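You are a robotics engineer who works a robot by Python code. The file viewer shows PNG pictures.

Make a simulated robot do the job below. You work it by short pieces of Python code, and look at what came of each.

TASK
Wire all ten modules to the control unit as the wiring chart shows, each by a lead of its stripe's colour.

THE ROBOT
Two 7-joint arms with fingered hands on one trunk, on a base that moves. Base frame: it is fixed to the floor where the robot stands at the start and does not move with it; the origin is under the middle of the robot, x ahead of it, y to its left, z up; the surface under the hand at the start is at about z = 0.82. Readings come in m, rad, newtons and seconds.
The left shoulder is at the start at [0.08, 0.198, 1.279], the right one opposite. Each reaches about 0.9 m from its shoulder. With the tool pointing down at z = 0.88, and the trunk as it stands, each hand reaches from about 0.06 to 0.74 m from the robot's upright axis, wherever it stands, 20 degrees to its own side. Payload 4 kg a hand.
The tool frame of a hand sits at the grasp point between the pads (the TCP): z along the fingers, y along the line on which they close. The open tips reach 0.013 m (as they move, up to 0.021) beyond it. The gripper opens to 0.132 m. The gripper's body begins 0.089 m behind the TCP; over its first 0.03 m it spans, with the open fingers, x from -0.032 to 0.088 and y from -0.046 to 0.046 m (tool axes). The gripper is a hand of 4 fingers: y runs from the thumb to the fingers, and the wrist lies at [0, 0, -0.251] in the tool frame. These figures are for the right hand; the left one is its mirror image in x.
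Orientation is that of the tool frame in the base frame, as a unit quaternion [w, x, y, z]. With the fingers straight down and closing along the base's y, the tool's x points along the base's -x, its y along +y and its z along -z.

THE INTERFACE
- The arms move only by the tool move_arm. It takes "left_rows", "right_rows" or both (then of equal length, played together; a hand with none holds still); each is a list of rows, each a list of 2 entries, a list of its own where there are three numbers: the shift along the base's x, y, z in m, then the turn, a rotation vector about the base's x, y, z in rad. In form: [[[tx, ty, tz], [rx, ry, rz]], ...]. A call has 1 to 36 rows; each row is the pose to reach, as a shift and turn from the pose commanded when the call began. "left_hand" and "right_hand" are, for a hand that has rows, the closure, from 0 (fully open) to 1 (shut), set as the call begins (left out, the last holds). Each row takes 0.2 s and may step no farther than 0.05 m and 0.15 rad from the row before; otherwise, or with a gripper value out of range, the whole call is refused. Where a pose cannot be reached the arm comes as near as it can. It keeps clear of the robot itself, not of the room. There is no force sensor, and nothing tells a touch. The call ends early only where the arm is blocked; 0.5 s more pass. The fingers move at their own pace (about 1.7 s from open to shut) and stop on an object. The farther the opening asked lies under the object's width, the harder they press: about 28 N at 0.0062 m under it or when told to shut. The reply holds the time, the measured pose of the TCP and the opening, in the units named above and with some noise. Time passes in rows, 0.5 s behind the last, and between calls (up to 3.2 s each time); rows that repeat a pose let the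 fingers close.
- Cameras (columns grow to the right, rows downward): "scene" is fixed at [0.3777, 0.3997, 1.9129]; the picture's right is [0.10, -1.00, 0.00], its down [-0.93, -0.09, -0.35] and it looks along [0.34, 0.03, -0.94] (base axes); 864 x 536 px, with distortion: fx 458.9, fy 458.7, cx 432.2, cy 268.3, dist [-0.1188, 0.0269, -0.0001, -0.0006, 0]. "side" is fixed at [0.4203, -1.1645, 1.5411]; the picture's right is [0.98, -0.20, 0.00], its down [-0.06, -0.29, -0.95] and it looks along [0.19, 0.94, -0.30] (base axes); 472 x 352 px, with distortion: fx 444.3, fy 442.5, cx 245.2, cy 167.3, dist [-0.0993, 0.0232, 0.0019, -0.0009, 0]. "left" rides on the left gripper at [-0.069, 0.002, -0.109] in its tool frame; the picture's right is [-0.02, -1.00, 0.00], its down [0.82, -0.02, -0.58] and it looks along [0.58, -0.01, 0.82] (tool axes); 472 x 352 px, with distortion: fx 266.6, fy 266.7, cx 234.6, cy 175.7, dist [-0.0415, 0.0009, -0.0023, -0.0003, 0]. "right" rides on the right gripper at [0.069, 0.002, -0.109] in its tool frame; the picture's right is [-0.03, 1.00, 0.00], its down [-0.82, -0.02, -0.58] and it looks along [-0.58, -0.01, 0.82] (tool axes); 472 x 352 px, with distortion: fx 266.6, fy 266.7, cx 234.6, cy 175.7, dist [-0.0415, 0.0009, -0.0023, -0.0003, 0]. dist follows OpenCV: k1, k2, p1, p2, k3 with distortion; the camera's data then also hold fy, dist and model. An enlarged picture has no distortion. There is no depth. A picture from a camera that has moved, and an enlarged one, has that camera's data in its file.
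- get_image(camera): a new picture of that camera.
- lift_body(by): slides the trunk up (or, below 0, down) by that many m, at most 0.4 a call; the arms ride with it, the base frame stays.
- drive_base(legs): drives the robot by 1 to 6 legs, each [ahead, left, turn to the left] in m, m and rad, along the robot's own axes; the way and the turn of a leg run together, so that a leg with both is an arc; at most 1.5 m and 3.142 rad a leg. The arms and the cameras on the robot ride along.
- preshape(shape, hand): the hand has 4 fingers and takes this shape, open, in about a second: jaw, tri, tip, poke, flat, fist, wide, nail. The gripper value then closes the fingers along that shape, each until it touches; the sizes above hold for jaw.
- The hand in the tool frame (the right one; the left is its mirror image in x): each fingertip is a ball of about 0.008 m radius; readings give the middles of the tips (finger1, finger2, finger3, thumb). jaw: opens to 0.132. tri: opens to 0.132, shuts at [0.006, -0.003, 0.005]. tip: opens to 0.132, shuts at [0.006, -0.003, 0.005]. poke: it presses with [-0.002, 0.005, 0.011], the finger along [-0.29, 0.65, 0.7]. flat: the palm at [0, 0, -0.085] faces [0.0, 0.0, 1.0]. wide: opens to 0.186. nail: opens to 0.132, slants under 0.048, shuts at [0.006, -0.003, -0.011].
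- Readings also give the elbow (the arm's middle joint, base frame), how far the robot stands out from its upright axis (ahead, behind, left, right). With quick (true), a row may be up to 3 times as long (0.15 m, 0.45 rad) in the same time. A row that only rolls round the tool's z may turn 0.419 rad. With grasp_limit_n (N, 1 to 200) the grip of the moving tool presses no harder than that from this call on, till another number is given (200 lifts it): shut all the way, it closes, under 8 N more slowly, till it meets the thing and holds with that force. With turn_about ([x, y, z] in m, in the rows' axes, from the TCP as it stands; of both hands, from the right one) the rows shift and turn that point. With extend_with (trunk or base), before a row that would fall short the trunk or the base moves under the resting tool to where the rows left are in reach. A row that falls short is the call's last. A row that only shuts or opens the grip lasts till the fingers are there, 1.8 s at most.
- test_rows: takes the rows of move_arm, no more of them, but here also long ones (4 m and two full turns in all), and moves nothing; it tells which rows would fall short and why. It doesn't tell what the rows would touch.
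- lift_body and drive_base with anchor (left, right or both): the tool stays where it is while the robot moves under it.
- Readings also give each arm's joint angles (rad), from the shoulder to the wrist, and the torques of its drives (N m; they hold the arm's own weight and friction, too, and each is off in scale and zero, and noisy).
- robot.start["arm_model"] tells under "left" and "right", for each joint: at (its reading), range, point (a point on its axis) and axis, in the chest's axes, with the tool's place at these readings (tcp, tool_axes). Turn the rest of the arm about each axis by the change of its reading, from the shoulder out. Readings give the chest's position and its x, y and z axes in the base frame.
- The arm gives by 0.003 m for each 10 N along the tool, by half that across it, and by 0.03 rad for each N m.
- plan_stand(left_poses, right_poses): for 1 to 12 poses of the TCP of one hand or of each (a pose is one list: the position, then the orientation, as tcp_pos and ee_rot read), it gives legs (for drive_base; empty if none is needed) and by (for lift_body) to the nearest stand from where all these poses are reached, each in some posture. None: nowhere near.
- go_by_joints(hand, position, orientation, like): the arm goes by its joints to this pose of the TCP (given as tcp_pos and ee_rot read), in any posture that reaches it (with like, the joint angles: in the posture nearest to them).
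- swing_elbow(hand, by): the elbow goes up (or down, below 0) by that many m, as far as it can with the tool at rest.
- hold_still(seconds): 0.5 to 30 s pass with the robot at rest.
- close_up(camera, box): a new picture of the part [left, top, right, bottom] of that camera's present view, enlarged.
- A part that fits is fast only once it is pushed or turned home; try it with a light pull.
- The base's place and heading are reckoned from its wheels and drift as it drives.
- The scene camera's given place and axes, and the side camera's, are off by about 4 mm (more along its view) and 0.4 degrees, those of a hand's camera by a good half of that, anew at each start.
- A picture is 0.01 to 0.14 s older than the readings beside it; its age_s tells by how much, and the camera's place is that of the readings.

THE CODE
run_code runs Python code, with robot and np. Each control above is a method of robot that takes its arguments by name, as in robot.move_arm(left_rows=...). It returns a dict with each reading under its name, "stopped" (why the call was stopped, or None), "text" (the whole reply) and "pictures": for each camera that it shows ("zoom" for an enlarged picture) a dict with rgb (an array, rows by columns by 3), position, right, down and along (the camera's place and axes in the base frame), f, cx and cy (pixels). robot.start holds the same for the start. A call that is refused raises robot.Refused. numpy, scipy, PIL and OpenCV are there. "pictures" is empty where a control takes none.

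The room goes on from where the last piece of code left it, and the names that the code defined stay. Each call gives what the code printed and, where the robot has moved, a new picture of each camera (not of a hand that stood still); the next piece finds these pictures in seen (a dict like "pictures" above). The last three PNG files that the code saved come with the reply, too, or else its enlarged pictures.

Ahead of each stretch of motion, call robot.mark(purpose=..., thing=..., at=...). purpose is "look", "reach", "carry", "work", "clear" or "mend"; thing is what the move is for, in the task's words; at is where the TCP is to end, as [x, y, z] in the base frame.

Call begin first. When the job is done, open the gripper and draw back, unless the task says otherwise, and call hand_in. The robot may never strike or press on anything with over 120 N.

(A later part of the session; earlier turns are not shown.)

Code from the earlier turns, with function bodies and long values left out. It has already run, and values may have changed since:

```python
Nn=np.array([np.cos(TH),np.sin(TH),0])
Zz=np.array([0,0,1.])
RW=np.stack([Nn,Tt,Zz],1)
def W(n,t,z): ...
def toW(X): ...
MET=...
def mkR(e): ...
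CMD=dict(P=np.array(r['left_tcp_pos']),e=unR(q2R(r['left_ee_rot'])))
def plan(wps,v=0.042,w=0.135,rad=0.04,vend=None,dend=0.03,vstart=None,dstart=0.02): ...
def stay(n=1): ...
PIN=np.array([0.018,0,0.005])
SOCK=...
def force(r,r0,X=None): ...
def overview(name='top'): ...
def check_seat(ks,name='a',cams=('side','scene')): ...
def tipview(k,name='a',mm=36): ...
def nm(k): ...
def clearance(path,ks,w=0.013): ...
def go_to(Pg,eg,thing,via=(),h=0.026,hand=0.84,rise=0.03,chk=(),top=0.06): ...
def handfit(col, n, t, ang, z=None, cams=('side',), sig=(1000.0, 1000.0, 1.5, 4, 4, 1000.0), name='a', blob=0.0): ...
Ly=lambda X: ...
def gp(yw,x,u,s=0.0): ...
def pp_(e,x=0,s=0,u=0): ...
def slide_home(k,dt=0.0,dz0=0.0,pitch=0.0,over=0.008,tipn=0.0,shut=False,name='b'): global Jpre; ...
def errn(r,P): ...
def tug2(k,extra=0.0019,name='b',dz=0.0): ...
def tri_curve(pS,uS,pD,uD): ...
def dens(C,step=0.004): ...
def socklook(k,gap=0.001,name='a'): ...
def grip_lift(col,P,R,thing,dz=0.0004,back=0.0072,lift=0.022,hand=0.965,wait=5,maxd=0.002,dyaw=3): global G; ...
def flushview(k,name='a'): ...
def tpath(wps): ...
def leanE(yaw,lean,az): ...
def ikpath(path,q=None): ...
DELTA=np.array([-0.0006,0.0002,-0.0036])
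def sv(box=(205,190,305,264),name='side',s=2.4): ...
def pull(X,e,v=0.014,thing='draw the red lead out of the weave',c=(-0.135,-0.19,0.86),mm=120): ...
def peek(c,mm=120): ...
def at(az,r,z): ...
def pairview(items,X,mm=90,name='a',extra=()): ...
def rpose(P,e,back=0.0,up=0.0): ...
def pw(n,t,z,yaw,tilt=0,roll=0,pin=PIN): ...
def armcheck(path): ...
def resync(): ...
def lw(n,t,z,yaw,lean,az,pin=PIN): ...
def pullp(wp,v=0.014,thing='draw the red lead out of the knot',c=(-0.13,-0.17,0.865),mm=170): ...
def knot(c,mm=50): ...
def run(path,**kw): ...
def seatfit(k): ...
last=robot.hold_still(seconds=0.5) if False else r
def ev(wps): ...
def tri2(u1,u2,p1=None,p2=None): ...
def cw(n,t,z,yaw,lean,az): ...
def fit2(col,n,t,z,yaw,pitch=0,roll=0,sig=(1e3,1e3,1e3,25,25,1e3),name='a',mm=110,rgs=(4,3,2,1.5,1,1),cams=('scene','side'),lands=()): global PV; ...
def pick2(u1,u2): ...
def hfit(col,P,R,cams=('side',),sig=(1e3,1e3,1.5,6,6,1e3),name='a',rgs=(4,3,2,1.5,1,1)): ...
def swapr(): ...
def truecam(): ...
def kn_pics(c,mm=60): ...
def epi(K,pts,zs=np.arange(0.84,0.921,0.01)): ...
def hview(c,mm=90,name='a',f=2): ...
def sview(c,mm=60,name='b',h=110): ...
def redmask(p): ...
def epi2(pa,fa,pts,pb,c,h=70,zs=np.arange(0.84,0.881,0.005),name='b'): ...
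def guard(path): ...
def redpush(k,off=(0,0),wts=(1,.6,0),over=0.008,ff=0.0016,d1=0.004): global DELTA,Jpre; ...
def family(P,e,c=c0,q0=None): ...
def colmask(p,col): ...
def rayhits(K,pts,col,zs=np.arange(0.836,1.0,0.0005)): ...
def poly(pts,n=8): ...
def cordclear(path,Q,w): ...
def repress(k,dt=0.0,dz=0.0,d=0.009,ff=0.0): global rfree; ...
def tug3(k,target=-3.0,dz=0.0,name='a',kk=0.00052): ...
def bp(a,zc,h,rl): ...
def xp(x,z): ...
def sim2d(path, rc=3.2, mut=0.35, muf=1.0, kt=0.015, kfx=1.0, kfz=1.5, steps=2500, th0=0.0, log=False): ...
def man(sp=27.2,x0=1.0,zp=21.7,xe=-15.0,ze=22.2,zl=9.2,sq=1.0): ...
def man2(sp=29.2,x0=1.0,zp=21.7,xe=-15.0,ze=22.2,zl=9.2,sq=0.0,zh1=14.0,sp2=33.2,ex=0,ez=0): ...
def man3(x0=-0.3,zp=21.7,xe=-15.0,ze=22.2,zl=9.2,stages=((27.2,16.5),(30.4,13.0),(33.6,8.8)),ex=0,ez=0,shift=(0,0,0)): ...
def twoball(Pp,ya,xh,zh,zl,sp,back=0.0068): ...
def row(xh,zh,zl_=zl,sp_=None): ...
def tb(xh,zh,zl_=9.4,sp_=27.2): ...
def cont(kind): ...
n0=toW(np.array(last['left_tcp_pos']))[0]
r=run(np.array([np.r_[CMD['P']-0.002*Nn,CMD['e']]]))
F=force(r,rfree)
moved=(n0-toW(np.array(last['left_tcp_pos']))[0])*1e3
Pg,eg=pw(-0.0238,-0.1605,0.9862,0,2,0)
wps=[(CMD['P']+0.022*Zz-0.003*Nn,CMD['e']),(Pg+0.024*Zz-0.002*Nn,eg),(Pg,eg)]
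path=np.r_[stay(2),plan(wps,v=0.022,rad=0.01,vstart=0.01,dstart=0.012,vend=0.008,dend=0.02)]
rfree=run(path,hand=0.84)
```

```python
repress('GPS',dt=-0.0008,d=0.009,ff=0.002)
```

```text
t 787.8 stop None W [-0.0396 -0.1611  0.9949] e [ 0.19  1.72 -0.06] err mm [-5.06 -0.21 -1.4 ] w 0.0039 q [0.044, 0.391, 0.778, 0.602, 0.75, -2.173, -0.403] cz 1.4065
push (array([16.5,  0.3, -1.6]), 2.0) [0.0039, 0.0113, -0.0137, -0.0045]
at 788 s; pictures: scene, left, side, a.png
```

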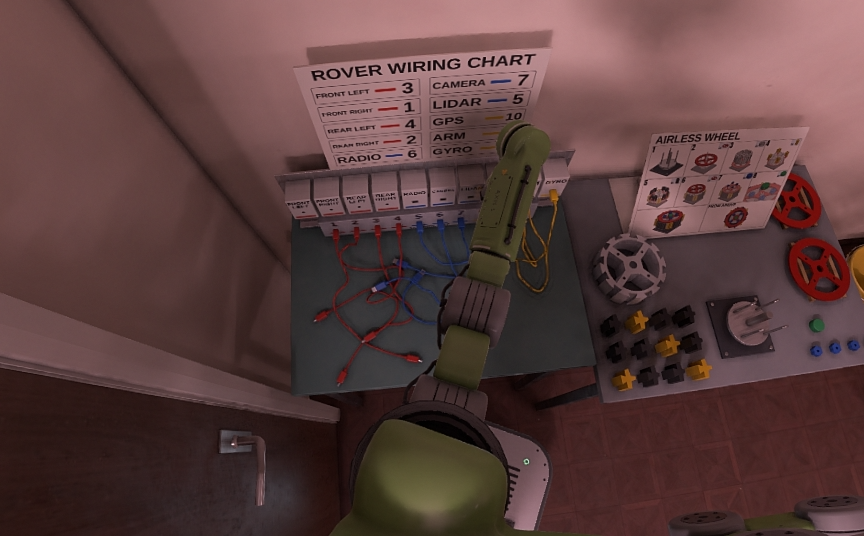

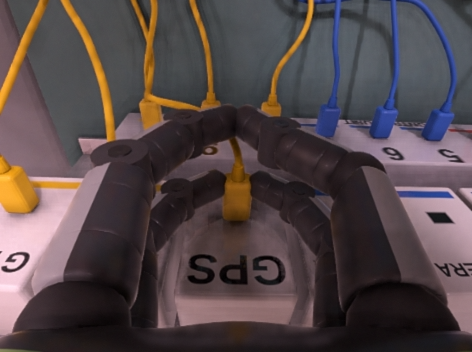

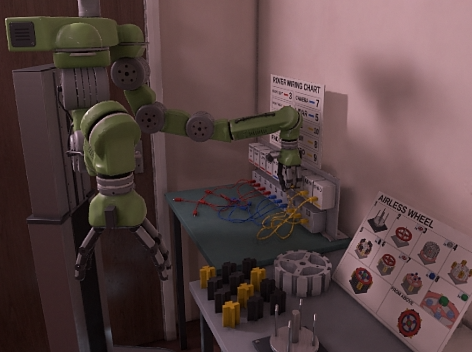

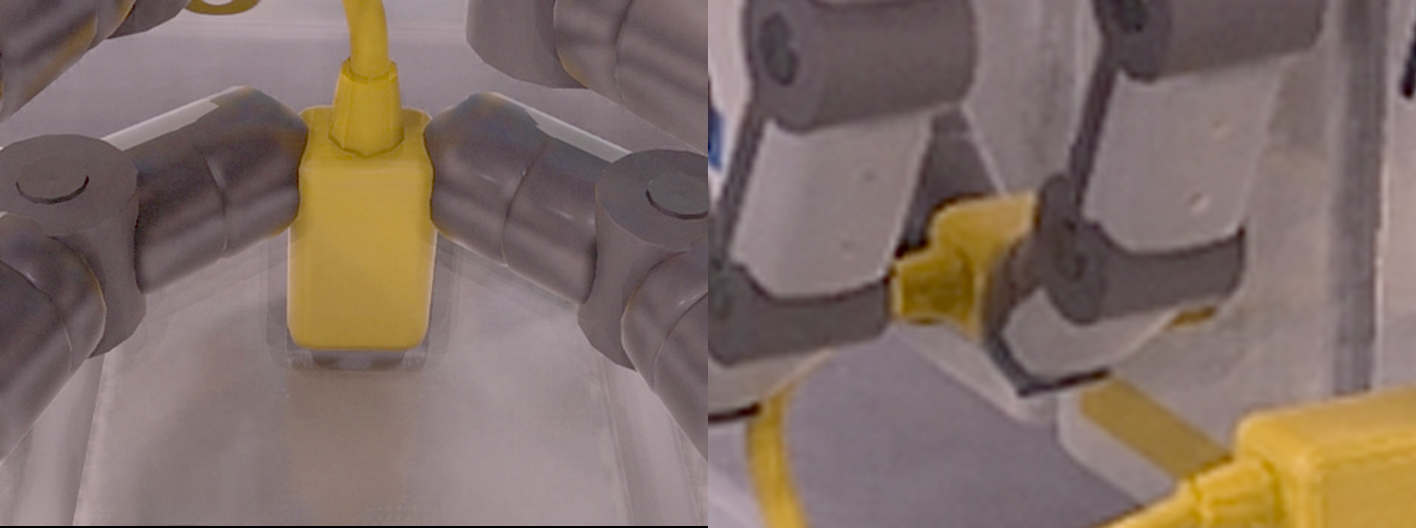

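```python
print(MET)
check_seat(['GPS','GYRO',10,9,8],'a')
```

```text
{'r': {'l': 0.0092, 'w': 0.0025, 'h': 0.0025, 'ch': 0.002}, 'b': {'l': 0.0135, 'w': 0.0061, 'h': 0.0043, 'ch': 0.0027}, 'y': {'l': 0.0087, 'w': 0.0059, 'h': 0.0024, 'ch': 0.0018, 'cv': 0.0012}}
GPS front gap mm 0.03 t,z [-0. -0.] [-0.3 -0.7  0.2] 0.19 25 0.47
GYRO front gap mm -0.06 t,z [ 0.1 -0.1] [ 0.   0.7 -0.4] 0.2 168 0.1
10 front gap mm 0.1 t,z [-0.3  0.4] [ 0.2 -0.4 -0.1] 0.14 88 0.19
9 front gap mm 0.11 t,z [0.  0.1] [0.5 0.2 0. ] 0.11 60 0.28
8 front gap mm -1.36 t,z [-0.   0.1] [-1.8 -0.1 -0. ] 0.65 63 0.41
at 788 s; pictures: a.png
```

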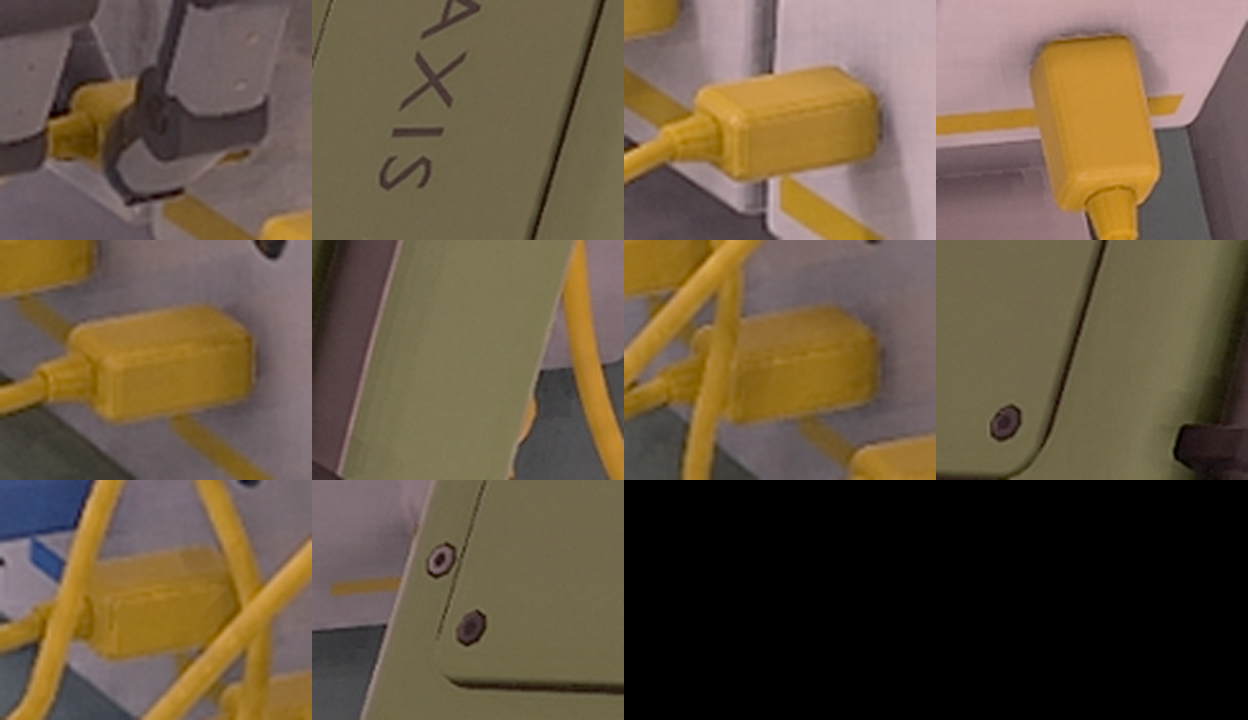

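```python
tug3('GPS',dz=-0.002,kk=0.00055)
```

```text
t 789.1 stop None W [-0.0413 -0.1608  0.9941] e [0.08 2.08 0.02] err mm [ 3.98  0.03 -0.2 ] w 0.0039 q [0.038, 0.346, 0.819, 0.625, 0.757, -2.189, -0.391] cz 1.4066
pull 10.7 (array([-6. ,  2.2,  0.5]), 0.9)
at 789 s; pictures: scene, right, side, a.png
```

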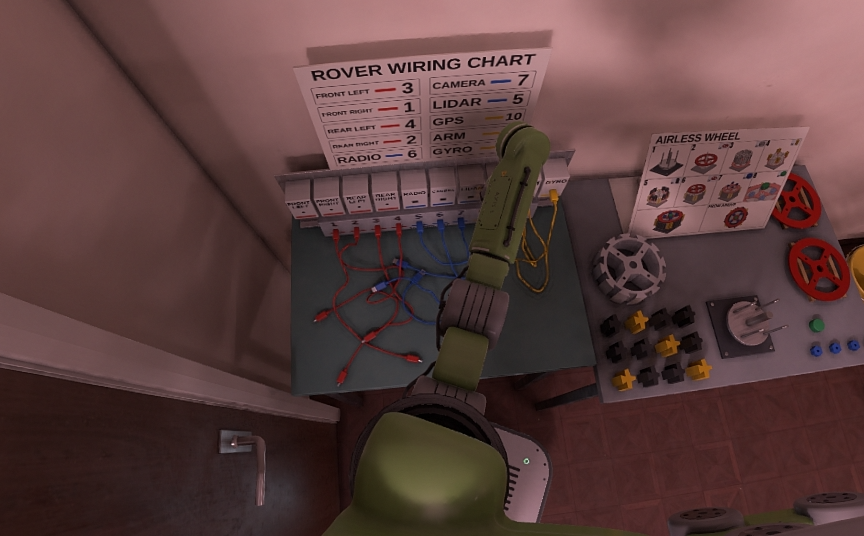

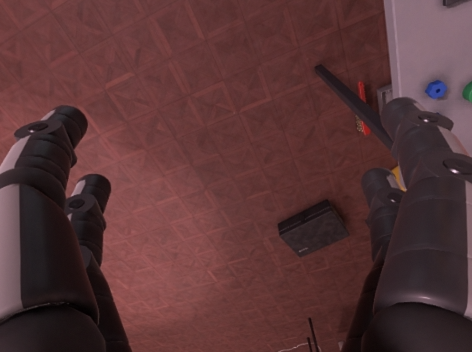

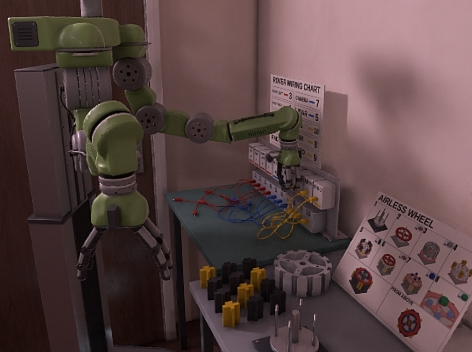

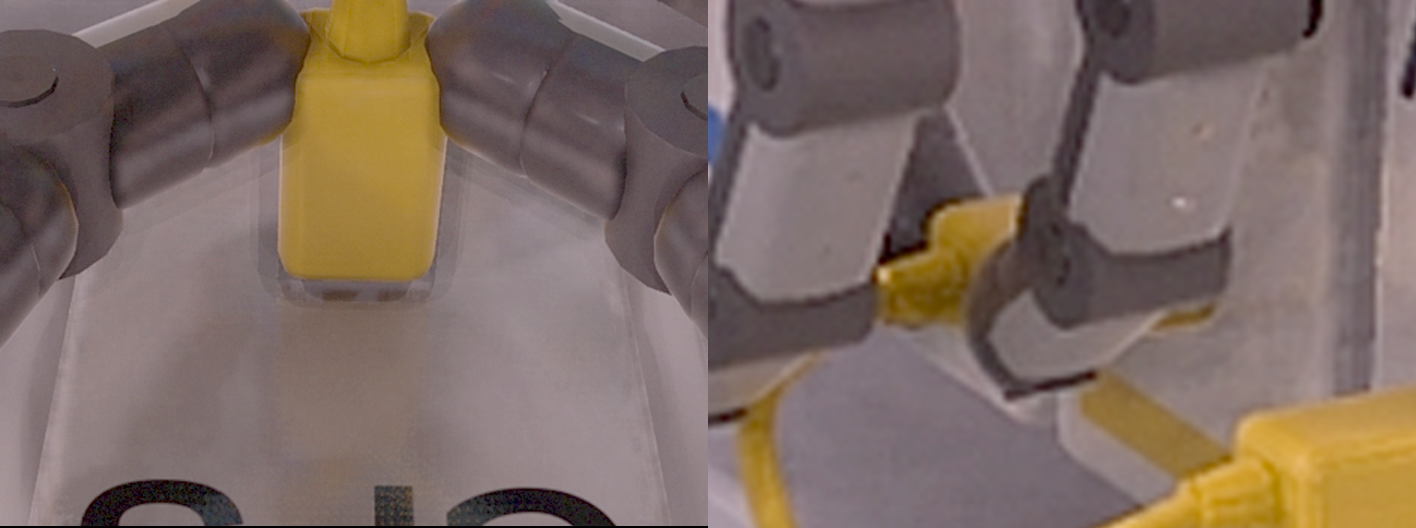

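```python
check_seat(['GPS','ARM'],None)
overview()
```

```text
GPS front gap mm 0.45 t,z [-0.  -0.1] [-0.3 -0.4  0.1] 0.12 24 0.49
ARM front gap mm 0.65 t,z [-0.8 -0. ] [ 3.2 -0.2 -0.4] 0.27 90 0.19
at 789 s; pictures: top.png
```

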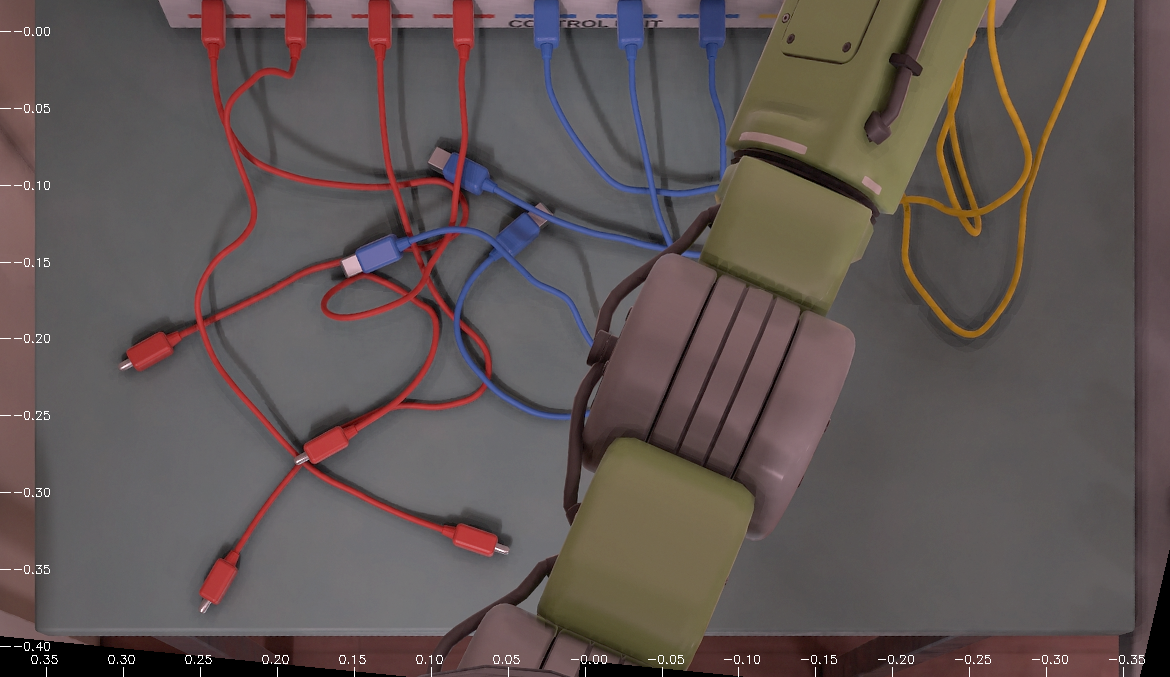

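```python
peek((-0.14,0.10,0.85),150)
```

```text
at 789 s; pictures: b.png, c.png
```

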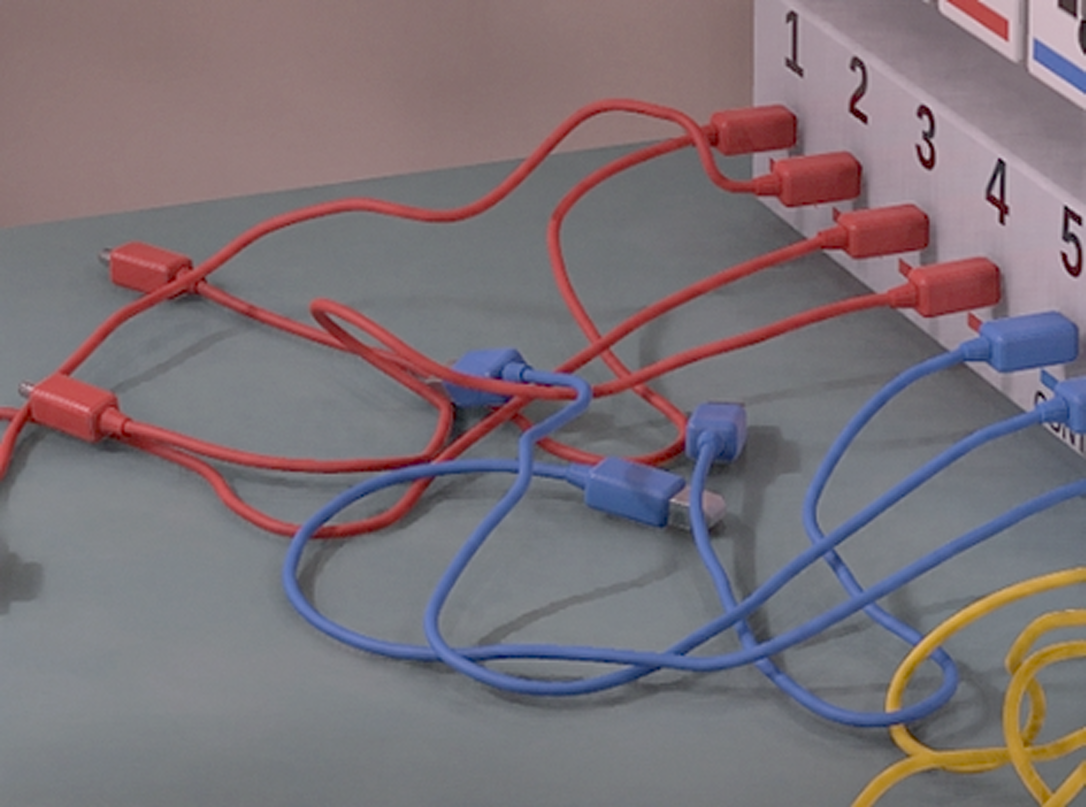

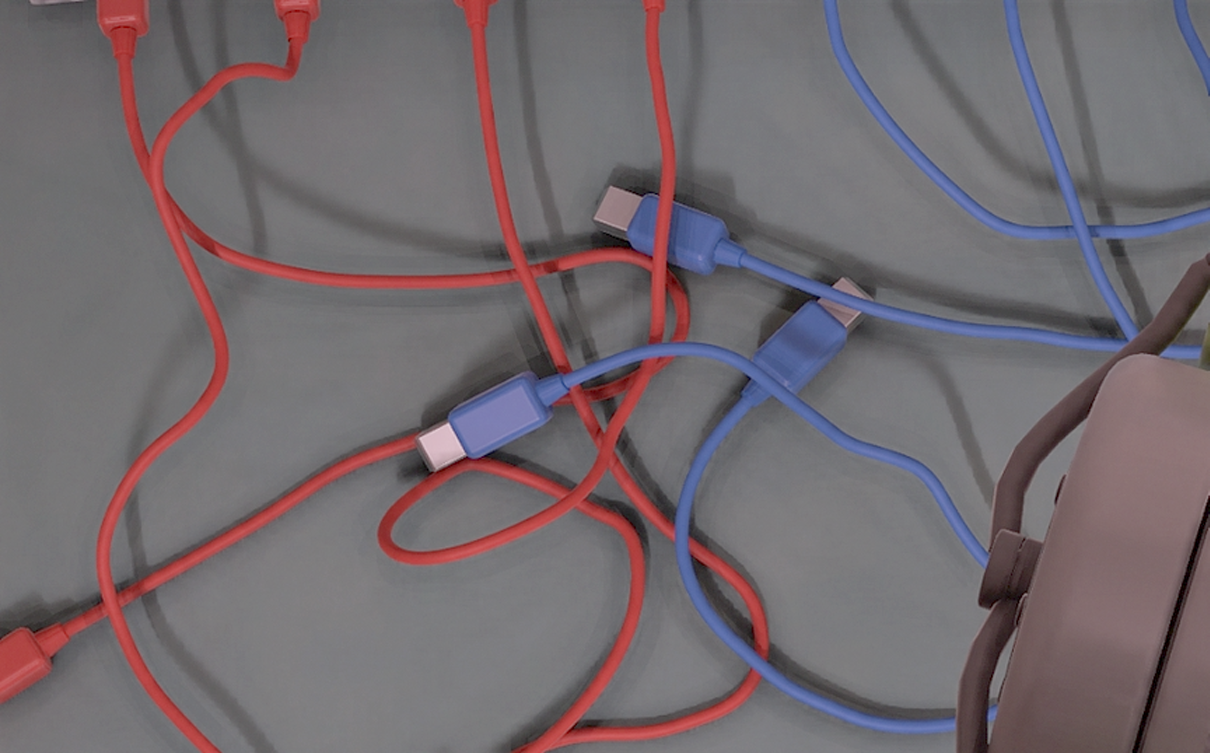

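```python
P,R=fit2('b',-0.147,0.134,0.849,115,pitch=-15,lands=((0.007,0),))
PB2,RB2=P,R
K=kn_pics((-0.15,0.125,0.852),70);knot((-0.15,0.125,0.852),70)
```

```text
[-0.1479  0.1327  0.8507] [107.1 -19.5 -21. ] {'med': 0.25, 'n': 148, 'sd': [0.1, 0.1, 0.2, 1.11, 1.44, 0.42]}
at 789 s; pictures: a.png, b.png, c.png
```

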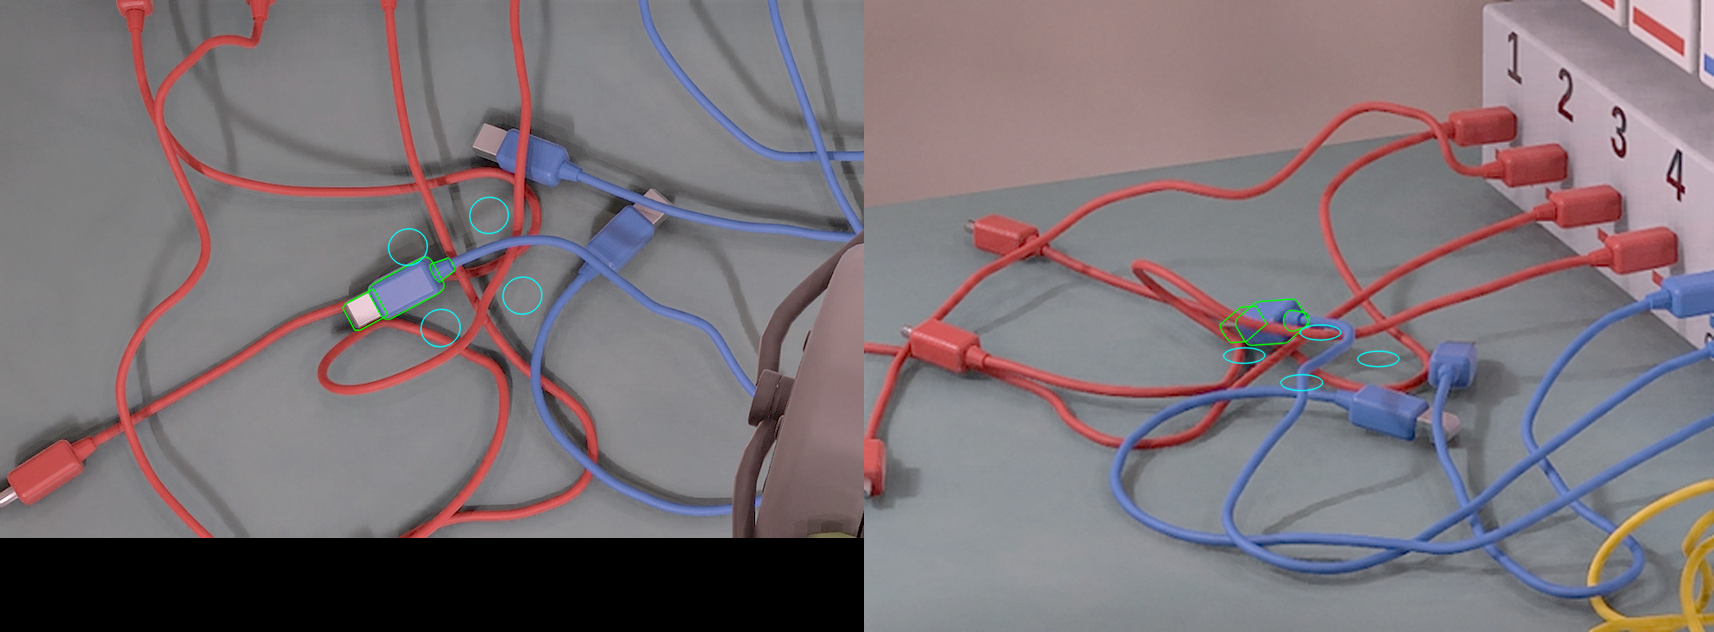

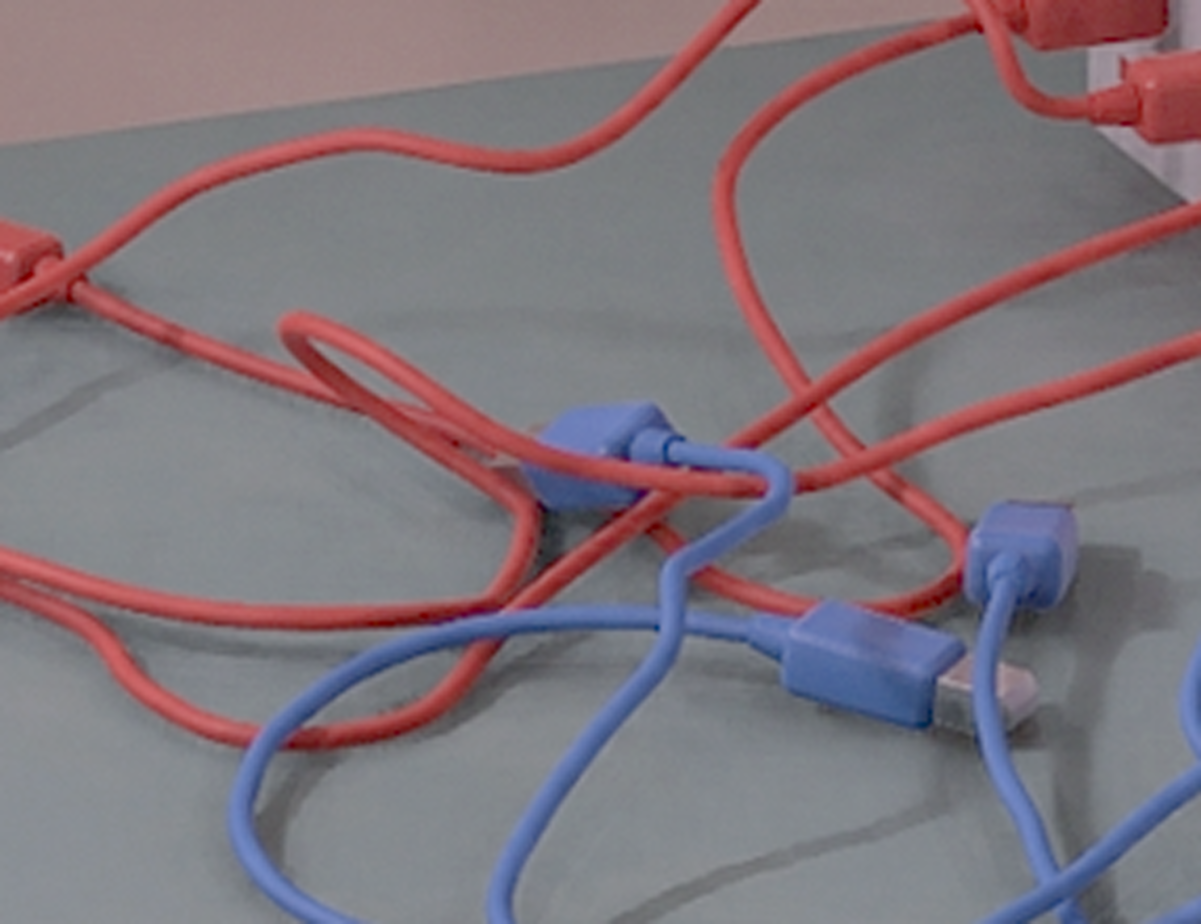

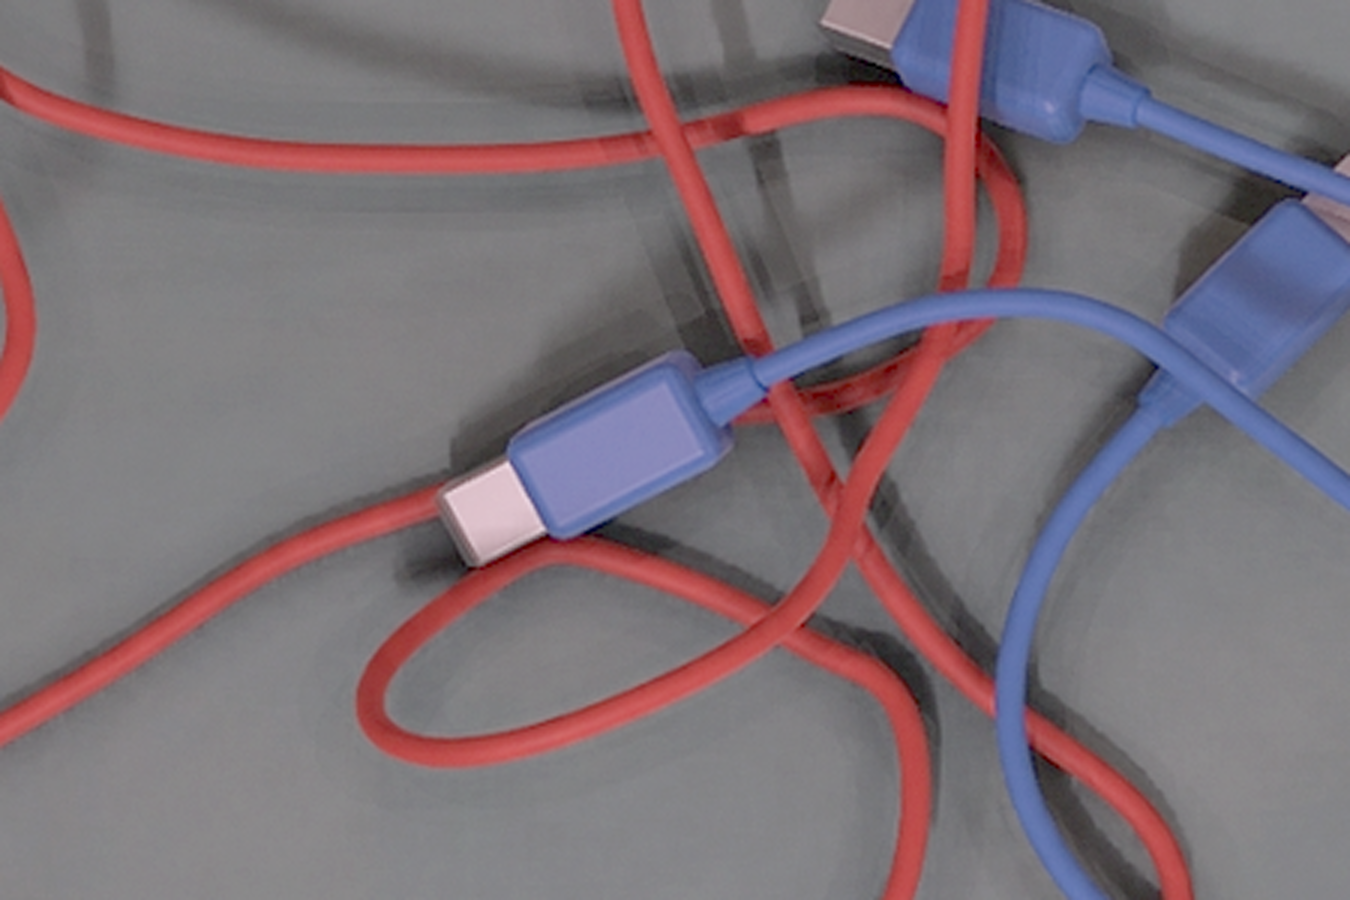

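```python
ptsR3=[(962,100),(957,250),(920,380),(850,500),(790,615),(680,685),(560,735),(440,752),(372,700),(420,630),(500,575),(570,548),(680,580),(820,648),(900,700),(914,800)]
h3=rayhits(K,ptsR3,'r')
print()
ptsR2=[(650,90),(710,230),(745,320),(800,430),(870,560),(930,640)]
h2=rayhits(K,ptsR2,'r')
print()
hb=rayhits(K,[(800,360),(880,322),(1000,302),(1100,318),(1200,378),(1320,478)],'b')
```

```text
(962, 100) [[-0.108, 0.082, 0.867, 8], [-0.115, 0.081, 0.884, 8], [-0.133, 0.08, 0.931, 7], [-0.14, 0.079, 0.951, 10]]
(957, 250) [[-0.128, 0.085, 0.861, 10], [-0.132, 0.084, 0.873, 8], [-0.135, 0.084, 0.881, 1], [-0.141, 0.083, 0.898, 62], [-0.155, 0.082, 0.936, 9]]
(920, 380) [[-0.139, 0.092, 0.84, 12], [-0.146, 0.091, 0.861, 9], [-0.167, 0.088, 0.923, 8]]
(850, 500) [[-0.158, 0.102, 0.848, 10], [-0.162, 0.102, 0.862, 8], [-0.181, 0.098, 0.92, 9]]
(790, 615) [[-0.171, 0.112, 0.84, 19], [-0.176, 0.111, 0.858, 14], [-0.18, 0.11, 0.868, 22], [-0.197, 0.107, 0.923, 9]]
(680, 685) [[-0.186, 0.126, 0.862, 1], [-0.187, 0.126, 0.866, 14], [-0.191, 0.125, 0.877, 15], [-0.203, 0.122, 0.918, 9]]
(560, 735) [[-0.193, 0.142, 0.867, 20], [-0.196, 0.141, 0.878, 10], [-0.206, 0.138, 0.91, 10]]
(440, 752) [[-0.192, 0.158, 0.861, 12], [-0.193, 0.158, 0.866, 1], [-0.194, 0.157, 0.87, 16], [-0.204, 0.154, 0.904, 8]]
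(372, 700) [[-0.182, 0.168, 0.855, 19], [-0.185, 0.166, 0.867, 12], [-0.196, 0.162, 0.901, 9]]
(420, 630) [[-0.17, 0.162, 0.848, 20], [-0.174, 0.16, 0.86, 15], [-0.188, 0.155, 0.905, 9]]
(500, 575) [[-0.16, 0.152, 0.837, 1], [-0.161, 0.151, 0.841, 14], [-0.165, 0.15, 0.851, 22], [-0.167, 0.149, 0.858, 1], [-0.183, 0.144, 0.909, 10]]
(570, 548) [[-0.158, 0.142, 0.84, 18], [-0.16, 0.141, 0.846, 2], [-0.162, 0.14, 0.853, 13], [-0.181, 0.135, 0.91, 8]]
(680, 580) [[-0.166, 0.126, 0.845, 38], [-0.171, 0.125, 0.86, 18], [-0.189, 0.121, 0.917, 9]]
(820, 648) [[-0.175, 0.109, 0.838, 10], [-0.182, 0.107, 0.861, 1], [-0.185, 0.106, 0.871, 37], [-0.202, 0.103, 0.925, 8]]
(900, 700) [[-0.185, 0.098, 0.842, 4], [-0.195, 0.096, 0.876, 17], [-0.199, 0.096, 0.888, 13], [-0.211, 0.093, 0.929, 7]]
(914, 800) [[-0.199, 0.097, 0.843, 8], [-0.213, 0.095, 0.892, 35], [-0.224, 0.093, 0.927, 8]]

(650, 90) [[-0.091, 0.127, 0.836, 4], [-0.095, 0.126, 0.847, 10], [-0.102, 0.125, 0.864, 10], [-0.12, 0.121, 0.913, 8], [-0.128, 0.119, 0.933, 9]]
(710, 230) [[-0.116, 0.119, 0.846, 9], [-0.121, 0.118, 0.859, 9], [-0.127, 0.117, 0.877, 1], [-0.128, 0.117, 0.878, 2], [-0.129, 0.117, 0.88, 2], [-0.129, 0.116, 0.882, 4], [-0.131, 0.116, 0.887, 12], [-0.133, 0.116, 0.892, 3], [-0.144, 0.114, 0.923, 9]]
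(745, 320) [[-0.131, 0.115, 0.849, 10], [-0.155, 0.11, 0.917, 8]]
(800, 430) [[-0.146, 0.109, 0.846, 22], [-0.149, 0.108, 0.855, 11], [-0.17, 0.104, 0.916, 8]]
(870, 560) [[-0.166, 0.1, 0.845, 9], [-0.173, 0.099, 0.868, 9], [-0.191, 0.096, 0.924, 7]]
(930, 640) [[-0.178, 0.093, 0.846, 18], [-0.187, 0.092, 0.874, 37], [-0.204, 0.089, 0.93, 9]]

(800, 360) [[-0.135, 0.108, 0.843, 13], [-0.141, 0.107, 0.86, 11]]
(880, 322) [[-0.134, 0.096, 0.851, 11], [-0.137, 0.096, 0.862, 8]]
(1000, 302) [[-0.128, 0.08, 0.838, 10], [-0.137, 0.079, 0.864, 24]]
(1100, 318) [[-0.132, 0.067, 0.841, 22], [-0.143, 0.066, 0.87, 23]]
(1200, 378) [[-0.143, 0.053, 0.843, 31], [-0.152, 0.053, 0.869, 11], [-0.156, 0.053, 0.88, 7]]
(1320, 478) [[-0.164, 0.038, 0.858, 12], [-0.168, 0.038, 0.87, 9], [-0.176, 0.039, 0.894, 23]]
at 789 s; pictures: none, as the robot has not moved
```

```python
def dens(pts,n=8):
    pts=np.array([W(*p) for p in pts]);return np.concatenate([np.linspace(a,b,n,endpoint=False) for a,b in zip(pts[:-1],pts[1:])]+[pts[-1:]])
cR3u=dens([(-0.06,0.079,0.877),(-0.108,0.082,0.867),(-0.128,0.085,0.861),(-0.146,0.091,0.861),(-0.162,0.102,0.862),(-0.177,0.111,0.862),(-0.187,0.126,0.865),(-0.193,0.142,0.868),(-0.194,0.157,0.870),(-0.185,0.166,0.867),(-0.174,0.160,0.858)])
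cR3l=dens([(-0.174,0.160,0.858),(-0.164,0.150,0.849),(-0.158,0.142,0.842),(-0.165,0.126,0.840),(-0.175,0.109,0.838),(-0.185,0.098,0.840)])
cR2=dens([(-0.06,0.131,0.875),(-0.102,0.125,0.864),(-0.121,0.118,0.859),(-0.133,0.114,0.854),(-0.147,0.109,0.850),(-0.166,0.100,0.845),(-0.178,0.093,0.843)])
def gp(P,R,e,back=0.007,up=0.003,side=0):
    e=np.array(e,float);pin=P-back*R[:,0]+up*mkR(e)@np.array([0,0,-1.])+side*R[:,1]
    return pin-RW@DELTA-mkR(e)@PIN,e
for e in ([107,-19,0],[107,-19,-10],[107,-19,-20],[107,-25,-10],[107,-25,-20]):
  for back in (0.004,0.007):
    Pg,eg=gp(PB2,RB2,e,back=back,up=0.0015)
    pth=np.r_[Pg,eg][None]
    print(e,back,[[cordclear(pth,c,w)[0] for c in (cR3u,cR3l,cR2)] for w in (0.021,0.016)],cordclear(pth,cR3u,0.019)[2],cordclear(pth,cR2,0.019)[2])
```

```text
[107, -19, 0] 0.004 [[np.float64(-9.6), np.float64(1.5), np.float64(4.2)], [np.float64(-7.5), np.float64(1.5), np.float64(4.6)]] [-0.186, 0.124, 0.865] [-0.119, 0.119, 0.86]
[107, -19, 0] 0.007 [[np.float64(-9.2), np.float64(2.8), np.float64(4.1)], [np.float64(-6.0), np.float64(3.1), np.float64(3.9)]] [-0.183, 0.12, 0.864] [-0.124, 0.117, 0.858]
[107, -19, -10] 0.004 [[np.float64(-11.9), np.float64(-1.9), np.float64(5.0)], [np.float64(-11.0), np.float64(-0.8), np.float64(5.6)]] [-0.184, 0.122, 0.864] [-0.121, 0.118, 0.859]
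[107, -19, -10] 0.007 [[np.float64(-11.9), np.float64(-0.4), np.float64(4.8)], [np.float64(-11.7), np.float64(1.0), np.float64(4.6)]] [-0.182, 0.119, 0.863] [-0.124, 0.117, 0.858]
[107, -19, -20] 0.004 [[np.float64(-5.9), np.float64(-4.9), np.float64(6.3)], [np.float64(-10.4), np.float64(-2.8), np.float64(6.6)]] [-0.184, 0.122, 0.864] [-0.121, 0.118, 0.859]
[107, -19, -20] 0.007 [[np.float64(-6.4), np.float64(-3.2), np.float64(4.2)], [np.float64(-10.7), np.float64(-0.7), np.float64(4.0)]] [-0.181, 0.117, 0.863] [-0.157, 0.104, 0.847]
[107, -25, -10] 0.004 [[np.float64(-11.7), np.float64(-1.8), np.float64(5.6)], [np.float64(-11.9), np.float64(-0.8), np.float64(6.3)]] [-0.184, 0.122, 0.864] [-0.121, 0.118, 0.859]
[107, -25, -10] 0.007 [[np.float64(-11.9), np.float64(-0.3), np.float64(5.3)], [np.float64(-11.4), np.float64(1.1), np.float64(5.1)]] [-0.183, 0.12, 0.864] [-0.124, 0.117, 0.858]
[107, -25, -20] 0.004 [[np.float64(-5.8), np.float64(-4.6), np.float64(6.4)], [np.float64(-10.3), np.float64(-2.5), np.float64(6.4)]] [-0.184, 0.122, 0.864] [-0.157, 0.104, 0.847]
[107, -25, -20] 0.007 [[np.float64(-6.3), np.float64(-2.7), np.float64(3.6)], [np.float64(-10.7), np.float64(-0.5), np.float64(3.7)]] [-0.183, 0.12, 0.864] [-0.157, 0.104, 0.847]
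at 789 s; pictures: none, as the robot has not moved
```

```python
Pg,eg=gp(PB2,RB2,[107,-18,-13],back=0.0065,up=0.002)
c=toW(CMD['P']);e0=CMD['e'].copy()
ap=-mkR(eg)[:,2]
wps=[(CMD['P']+0.002*Nn+0.016*Zz,e0),(W(c[0]-0.025,c[1]+0.01,c[2]+0.035),e0),(W(-0.15,0.06,0.975),np.array([80,-10,-8.])),(Pg+0.06*Zz,eg),(Pg+0.024*Zz,eg)]
path=np.r_[[np.r_[CMD['P']+0.003*Nn,e0]]*2,plan(wps,rad=0.05,vstart=0.012,dstart=0.012,vend=0.015)]
print(len(path),guard(path),clearance(path[5:],['GPS','ARM',4,5,6,7],0.019))
print(np.round([np.r_[toW(p[:3]),p[3:]] for p in path],3))
```

```text
24 (np.float64(0.0144), 16, np.float64(-2.38), np.float64(-0.4), np.float64(0.53)) {'GPS': (np.float64(20.1), 0), 'ARM': (np.float64(46.3), 0), 4: (np.float64(49.6), 18), 5: (np.float64(83.1), 18), 6: (np.float64(98.8), 7), 7: (np.float64(106.3), 5)}
[[ -0.042  -0.161   0.994   0.      1.7     0.   ]
 [ -0.042  -0.161   0.994   0.      1.7     0.   ]
 [ -0.045  -0.161   0.996   0.      1.7     0.   ]
 [ -0.045  -0.161   1.      0.      1.7     0.   ]
 [ -0.046  -0.16    1.009   0.      1.7     0.   ]
 [ -0.067  -0.149   1.025   1.548   1.474  -0.155]
 [ -0.079  -0.127   1.023   9.134   0.364  -0.913]
 [ -0.087  -0.106   1.018  16.845  -0.764  -1.685]
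 [ -0.095  -0.086   1.013  24.542  -1.889  -2.454]
 [ -0.102  -0.066   1.007  32.224  -3.013  -3.222]
 [ -0.11   -0.046   1.002  39.892  -4.134  -3.989]
 [ -0.118  -0.026   0.997  47.546  -5.254  -4.755]
 [ -0.125  -0.005   0.992  55.185  -6.371  -5.518]
 [ -0.133   0.015   0.987  62.81   -7.486  -6.281]
 [ -0.14    0.035   0.981  70.421  -8.6    -7.043]
 [ -0.146   0.053   0.975  77.946  -9.938  -7.93 ]
 [ -0.148   0.07    0.965  85.306 -11.656  -9.03 ]
 [ -0.148   0.084   0.954  92.484 -13.699 -10.312]
 [ -0.146   0.098   0.941  99.587 -15.803 -11.627]
 [ -0.145   0.11    0.922 105.891 -17.671 -12.795]
 [ -0.145   0.112   0.908 107.    -18.    -13.   ]
 [ -0.145   0.112   0.9   107.    -18.    -13.   ]
 [ -0.145   0.112   0.894 107.    -18.    -13.   ]
 [ -0.145   0.112   0.893 107.    -18.    -13.   ]]
at 789 s; pictures: none, as the robot has not moved
```

```python
robot.mark(purpose='clear',thing='the seated GPS plug',at=path[5,:3].tolist())
robot.mark(purpose='reach',thing='blue plug of the lead in port 6',at=Pg.tolist())
r=run(path,hand=0.84)
DELTA=np.array([0.0006,-0.0004,-0.0041])
Pc,Rc=hfit('b',PB2,RB2,sig=(1e3,1e3,1.0,6,6,8))
check_seat(['GPS','ARM','GYRO',8,9,10],'b')
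```

```text
t 794.1 stop None W [-0.1442  0.114   0.8932] e [107.03 -17.98 -13.08] err mm [0.63 1.59 0.6 ] w 0.0198 q [0.798, -0.565, 1.148, 1.044, 0.836, -1.695, 0.485] cz 1.4064
[-0.1448  0.1312  0.8508] [105.1 -19.6 -27.3] {'med': 0.51, 'n': 176, 'sd': [0.04, 0.1, 0.26, 0.82, 0.65, 0.21]}
pinch in plug [-4.03  2.36  3.74]
GPS front gap mm -0.14 t,z [ 0.1 -0.3] [ 0.   0.8 -1.2] 0.2 174 0.1
ARM front gap mm 0.17 t,z [-0.4 -0.2] [ 1.   0.8 -1.1] 0.2 167 0.1
GYRO front gap mm -0.07 t,z [ 0.1 -0.1] [ 0.   0.7 -0.4] 0.19 168 0.1
8 front gap mm -0.25 t,z [0.  0.2] [-0.6  0.2 -1.8] 0.32 155 0.13
9 front gap mm -0.04 t,z [0.1 0.1] [-0.3  0.6 -0. ] 0.21 154 0.12
10 front gap mm -0.16 t,z [0.2 0.2] [ 0.  -0.2 -0.6] 0.21 156 0.11
at 794 s; pictures: scene, left, side, a.png, b.png
```

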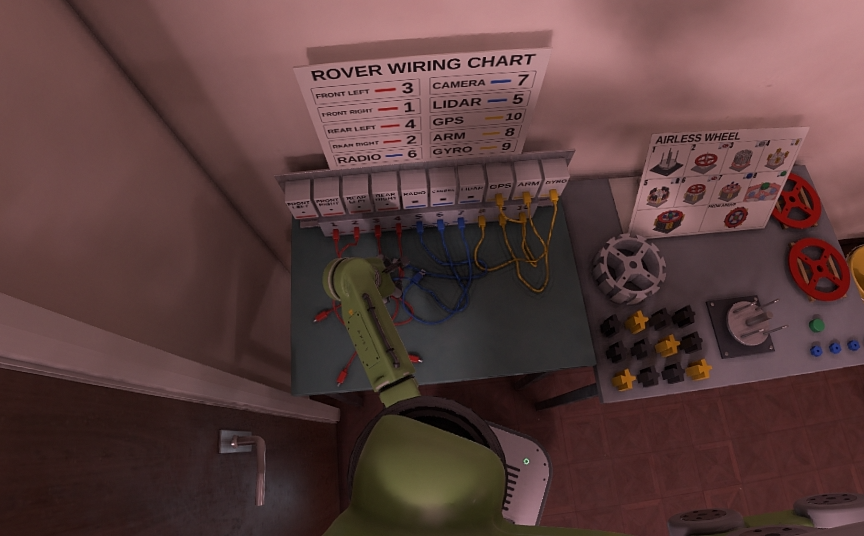

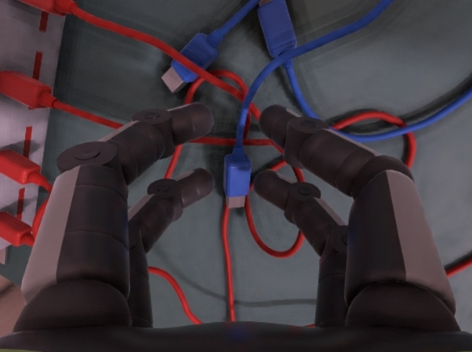

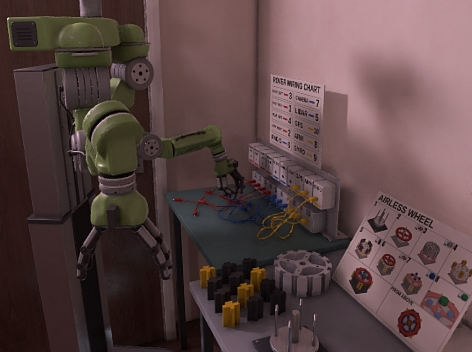

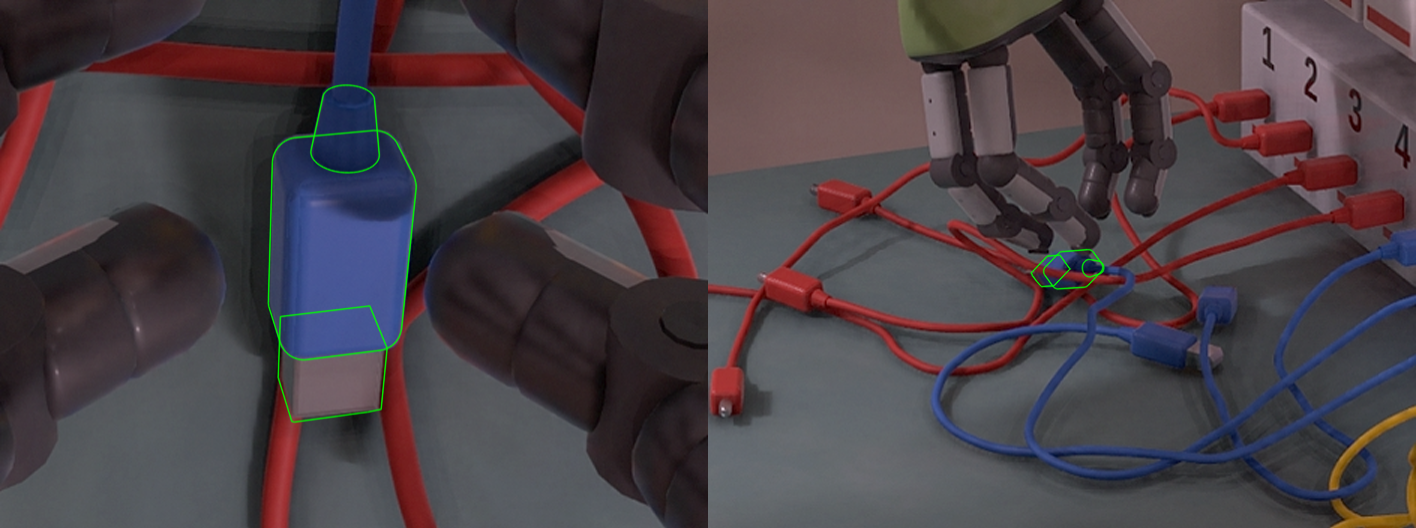

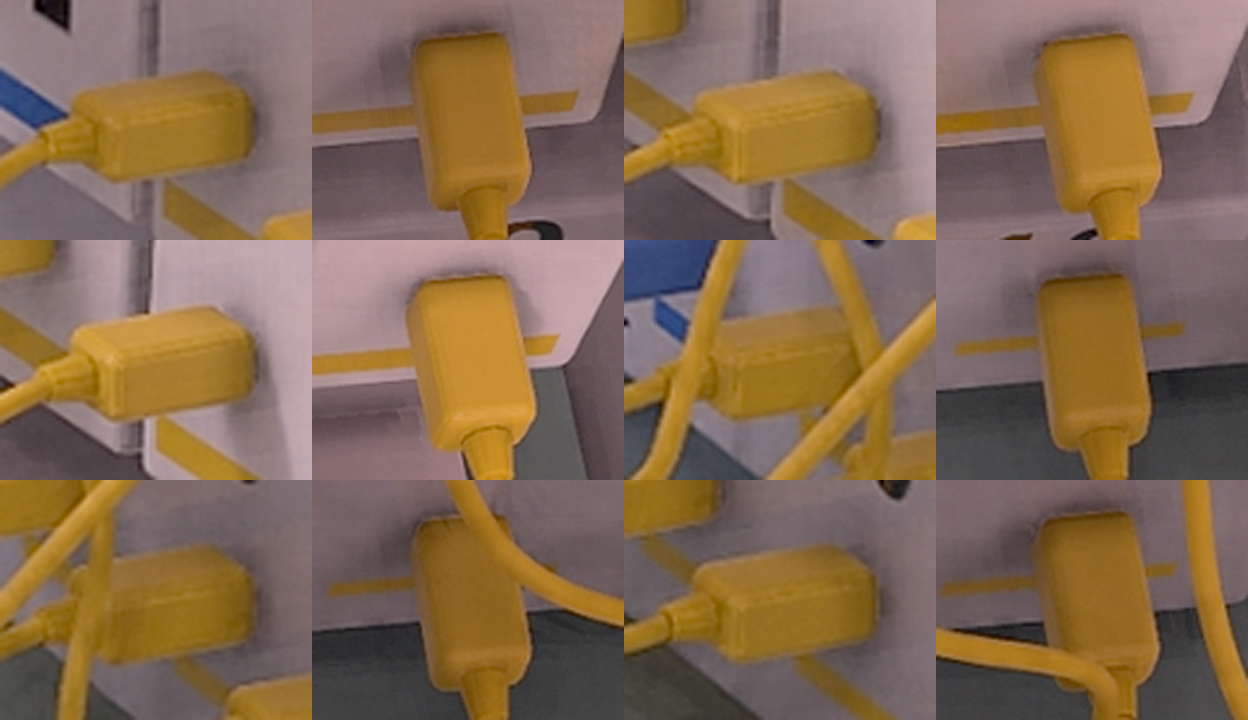

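```python
Ptrue=Pc+RW@DELTA
Pg,eg=gp(Ptrue,Rc,[105,-18,-20],back=0.0068,up=0.003)
print(toW(Pg-CMD['P']+W(0,0,0)),[[cordclear(np.r_[Pg,eg][None],c,w)[0] for c in (cR3u,cR3l,cR2)] for w in (0.019,0.016)])
path=plan([(Pg+0.012*Zz,eg),(Pg,eg)],v=0.008,rad=0.01)
print(len(path),guard(path))
r0=last
r=run(path,hand=0.845);print(force(r,r0,CMD['P']))
Pc,Rc=hfit('b',Ptrue,Rc,sig=(1e3,1e3,1.5,6,6,8),cams=())
sview((-0.146,0.128,0.853),60,'b',h=90)
```

```text
[ 0.0023 -0.002  -0.0227] [[np.float64(-10.1), np.float64(-0.1), np.float64(3.0)], [np.float64(-13.0), np.float64(1.3), np.float64(2.8)]]
6 (np.float64(0.0176), 2, np.float64(-1.67), np.float64(0.34), np.float64(0.47))
t 795.5 stop None W [-0.1408  0.1115  0.8712] e [104.94 -17.82 -19.71] err mm [1.75 1.07 1.26] w 0.0198 q [0.789, -0.604, 1.054, 1.114, 0.764, -1.478, 0.347] cz 1.4064
(array([ 0.6, -0.6, -1.1]), 1.8)
[-0.1453  0.1315  0.8507] [ 96.6 -14.8 -18.5] {'med': 0.78, 'n': 123, 'sd': [0.16, 0.39, 0.91, 1.11, 1.53, 0.34]}
pinch in plug [-7.09 -1.36  3.15]
at 796 s; pictures: scene, left, side, a.png, b.png
```

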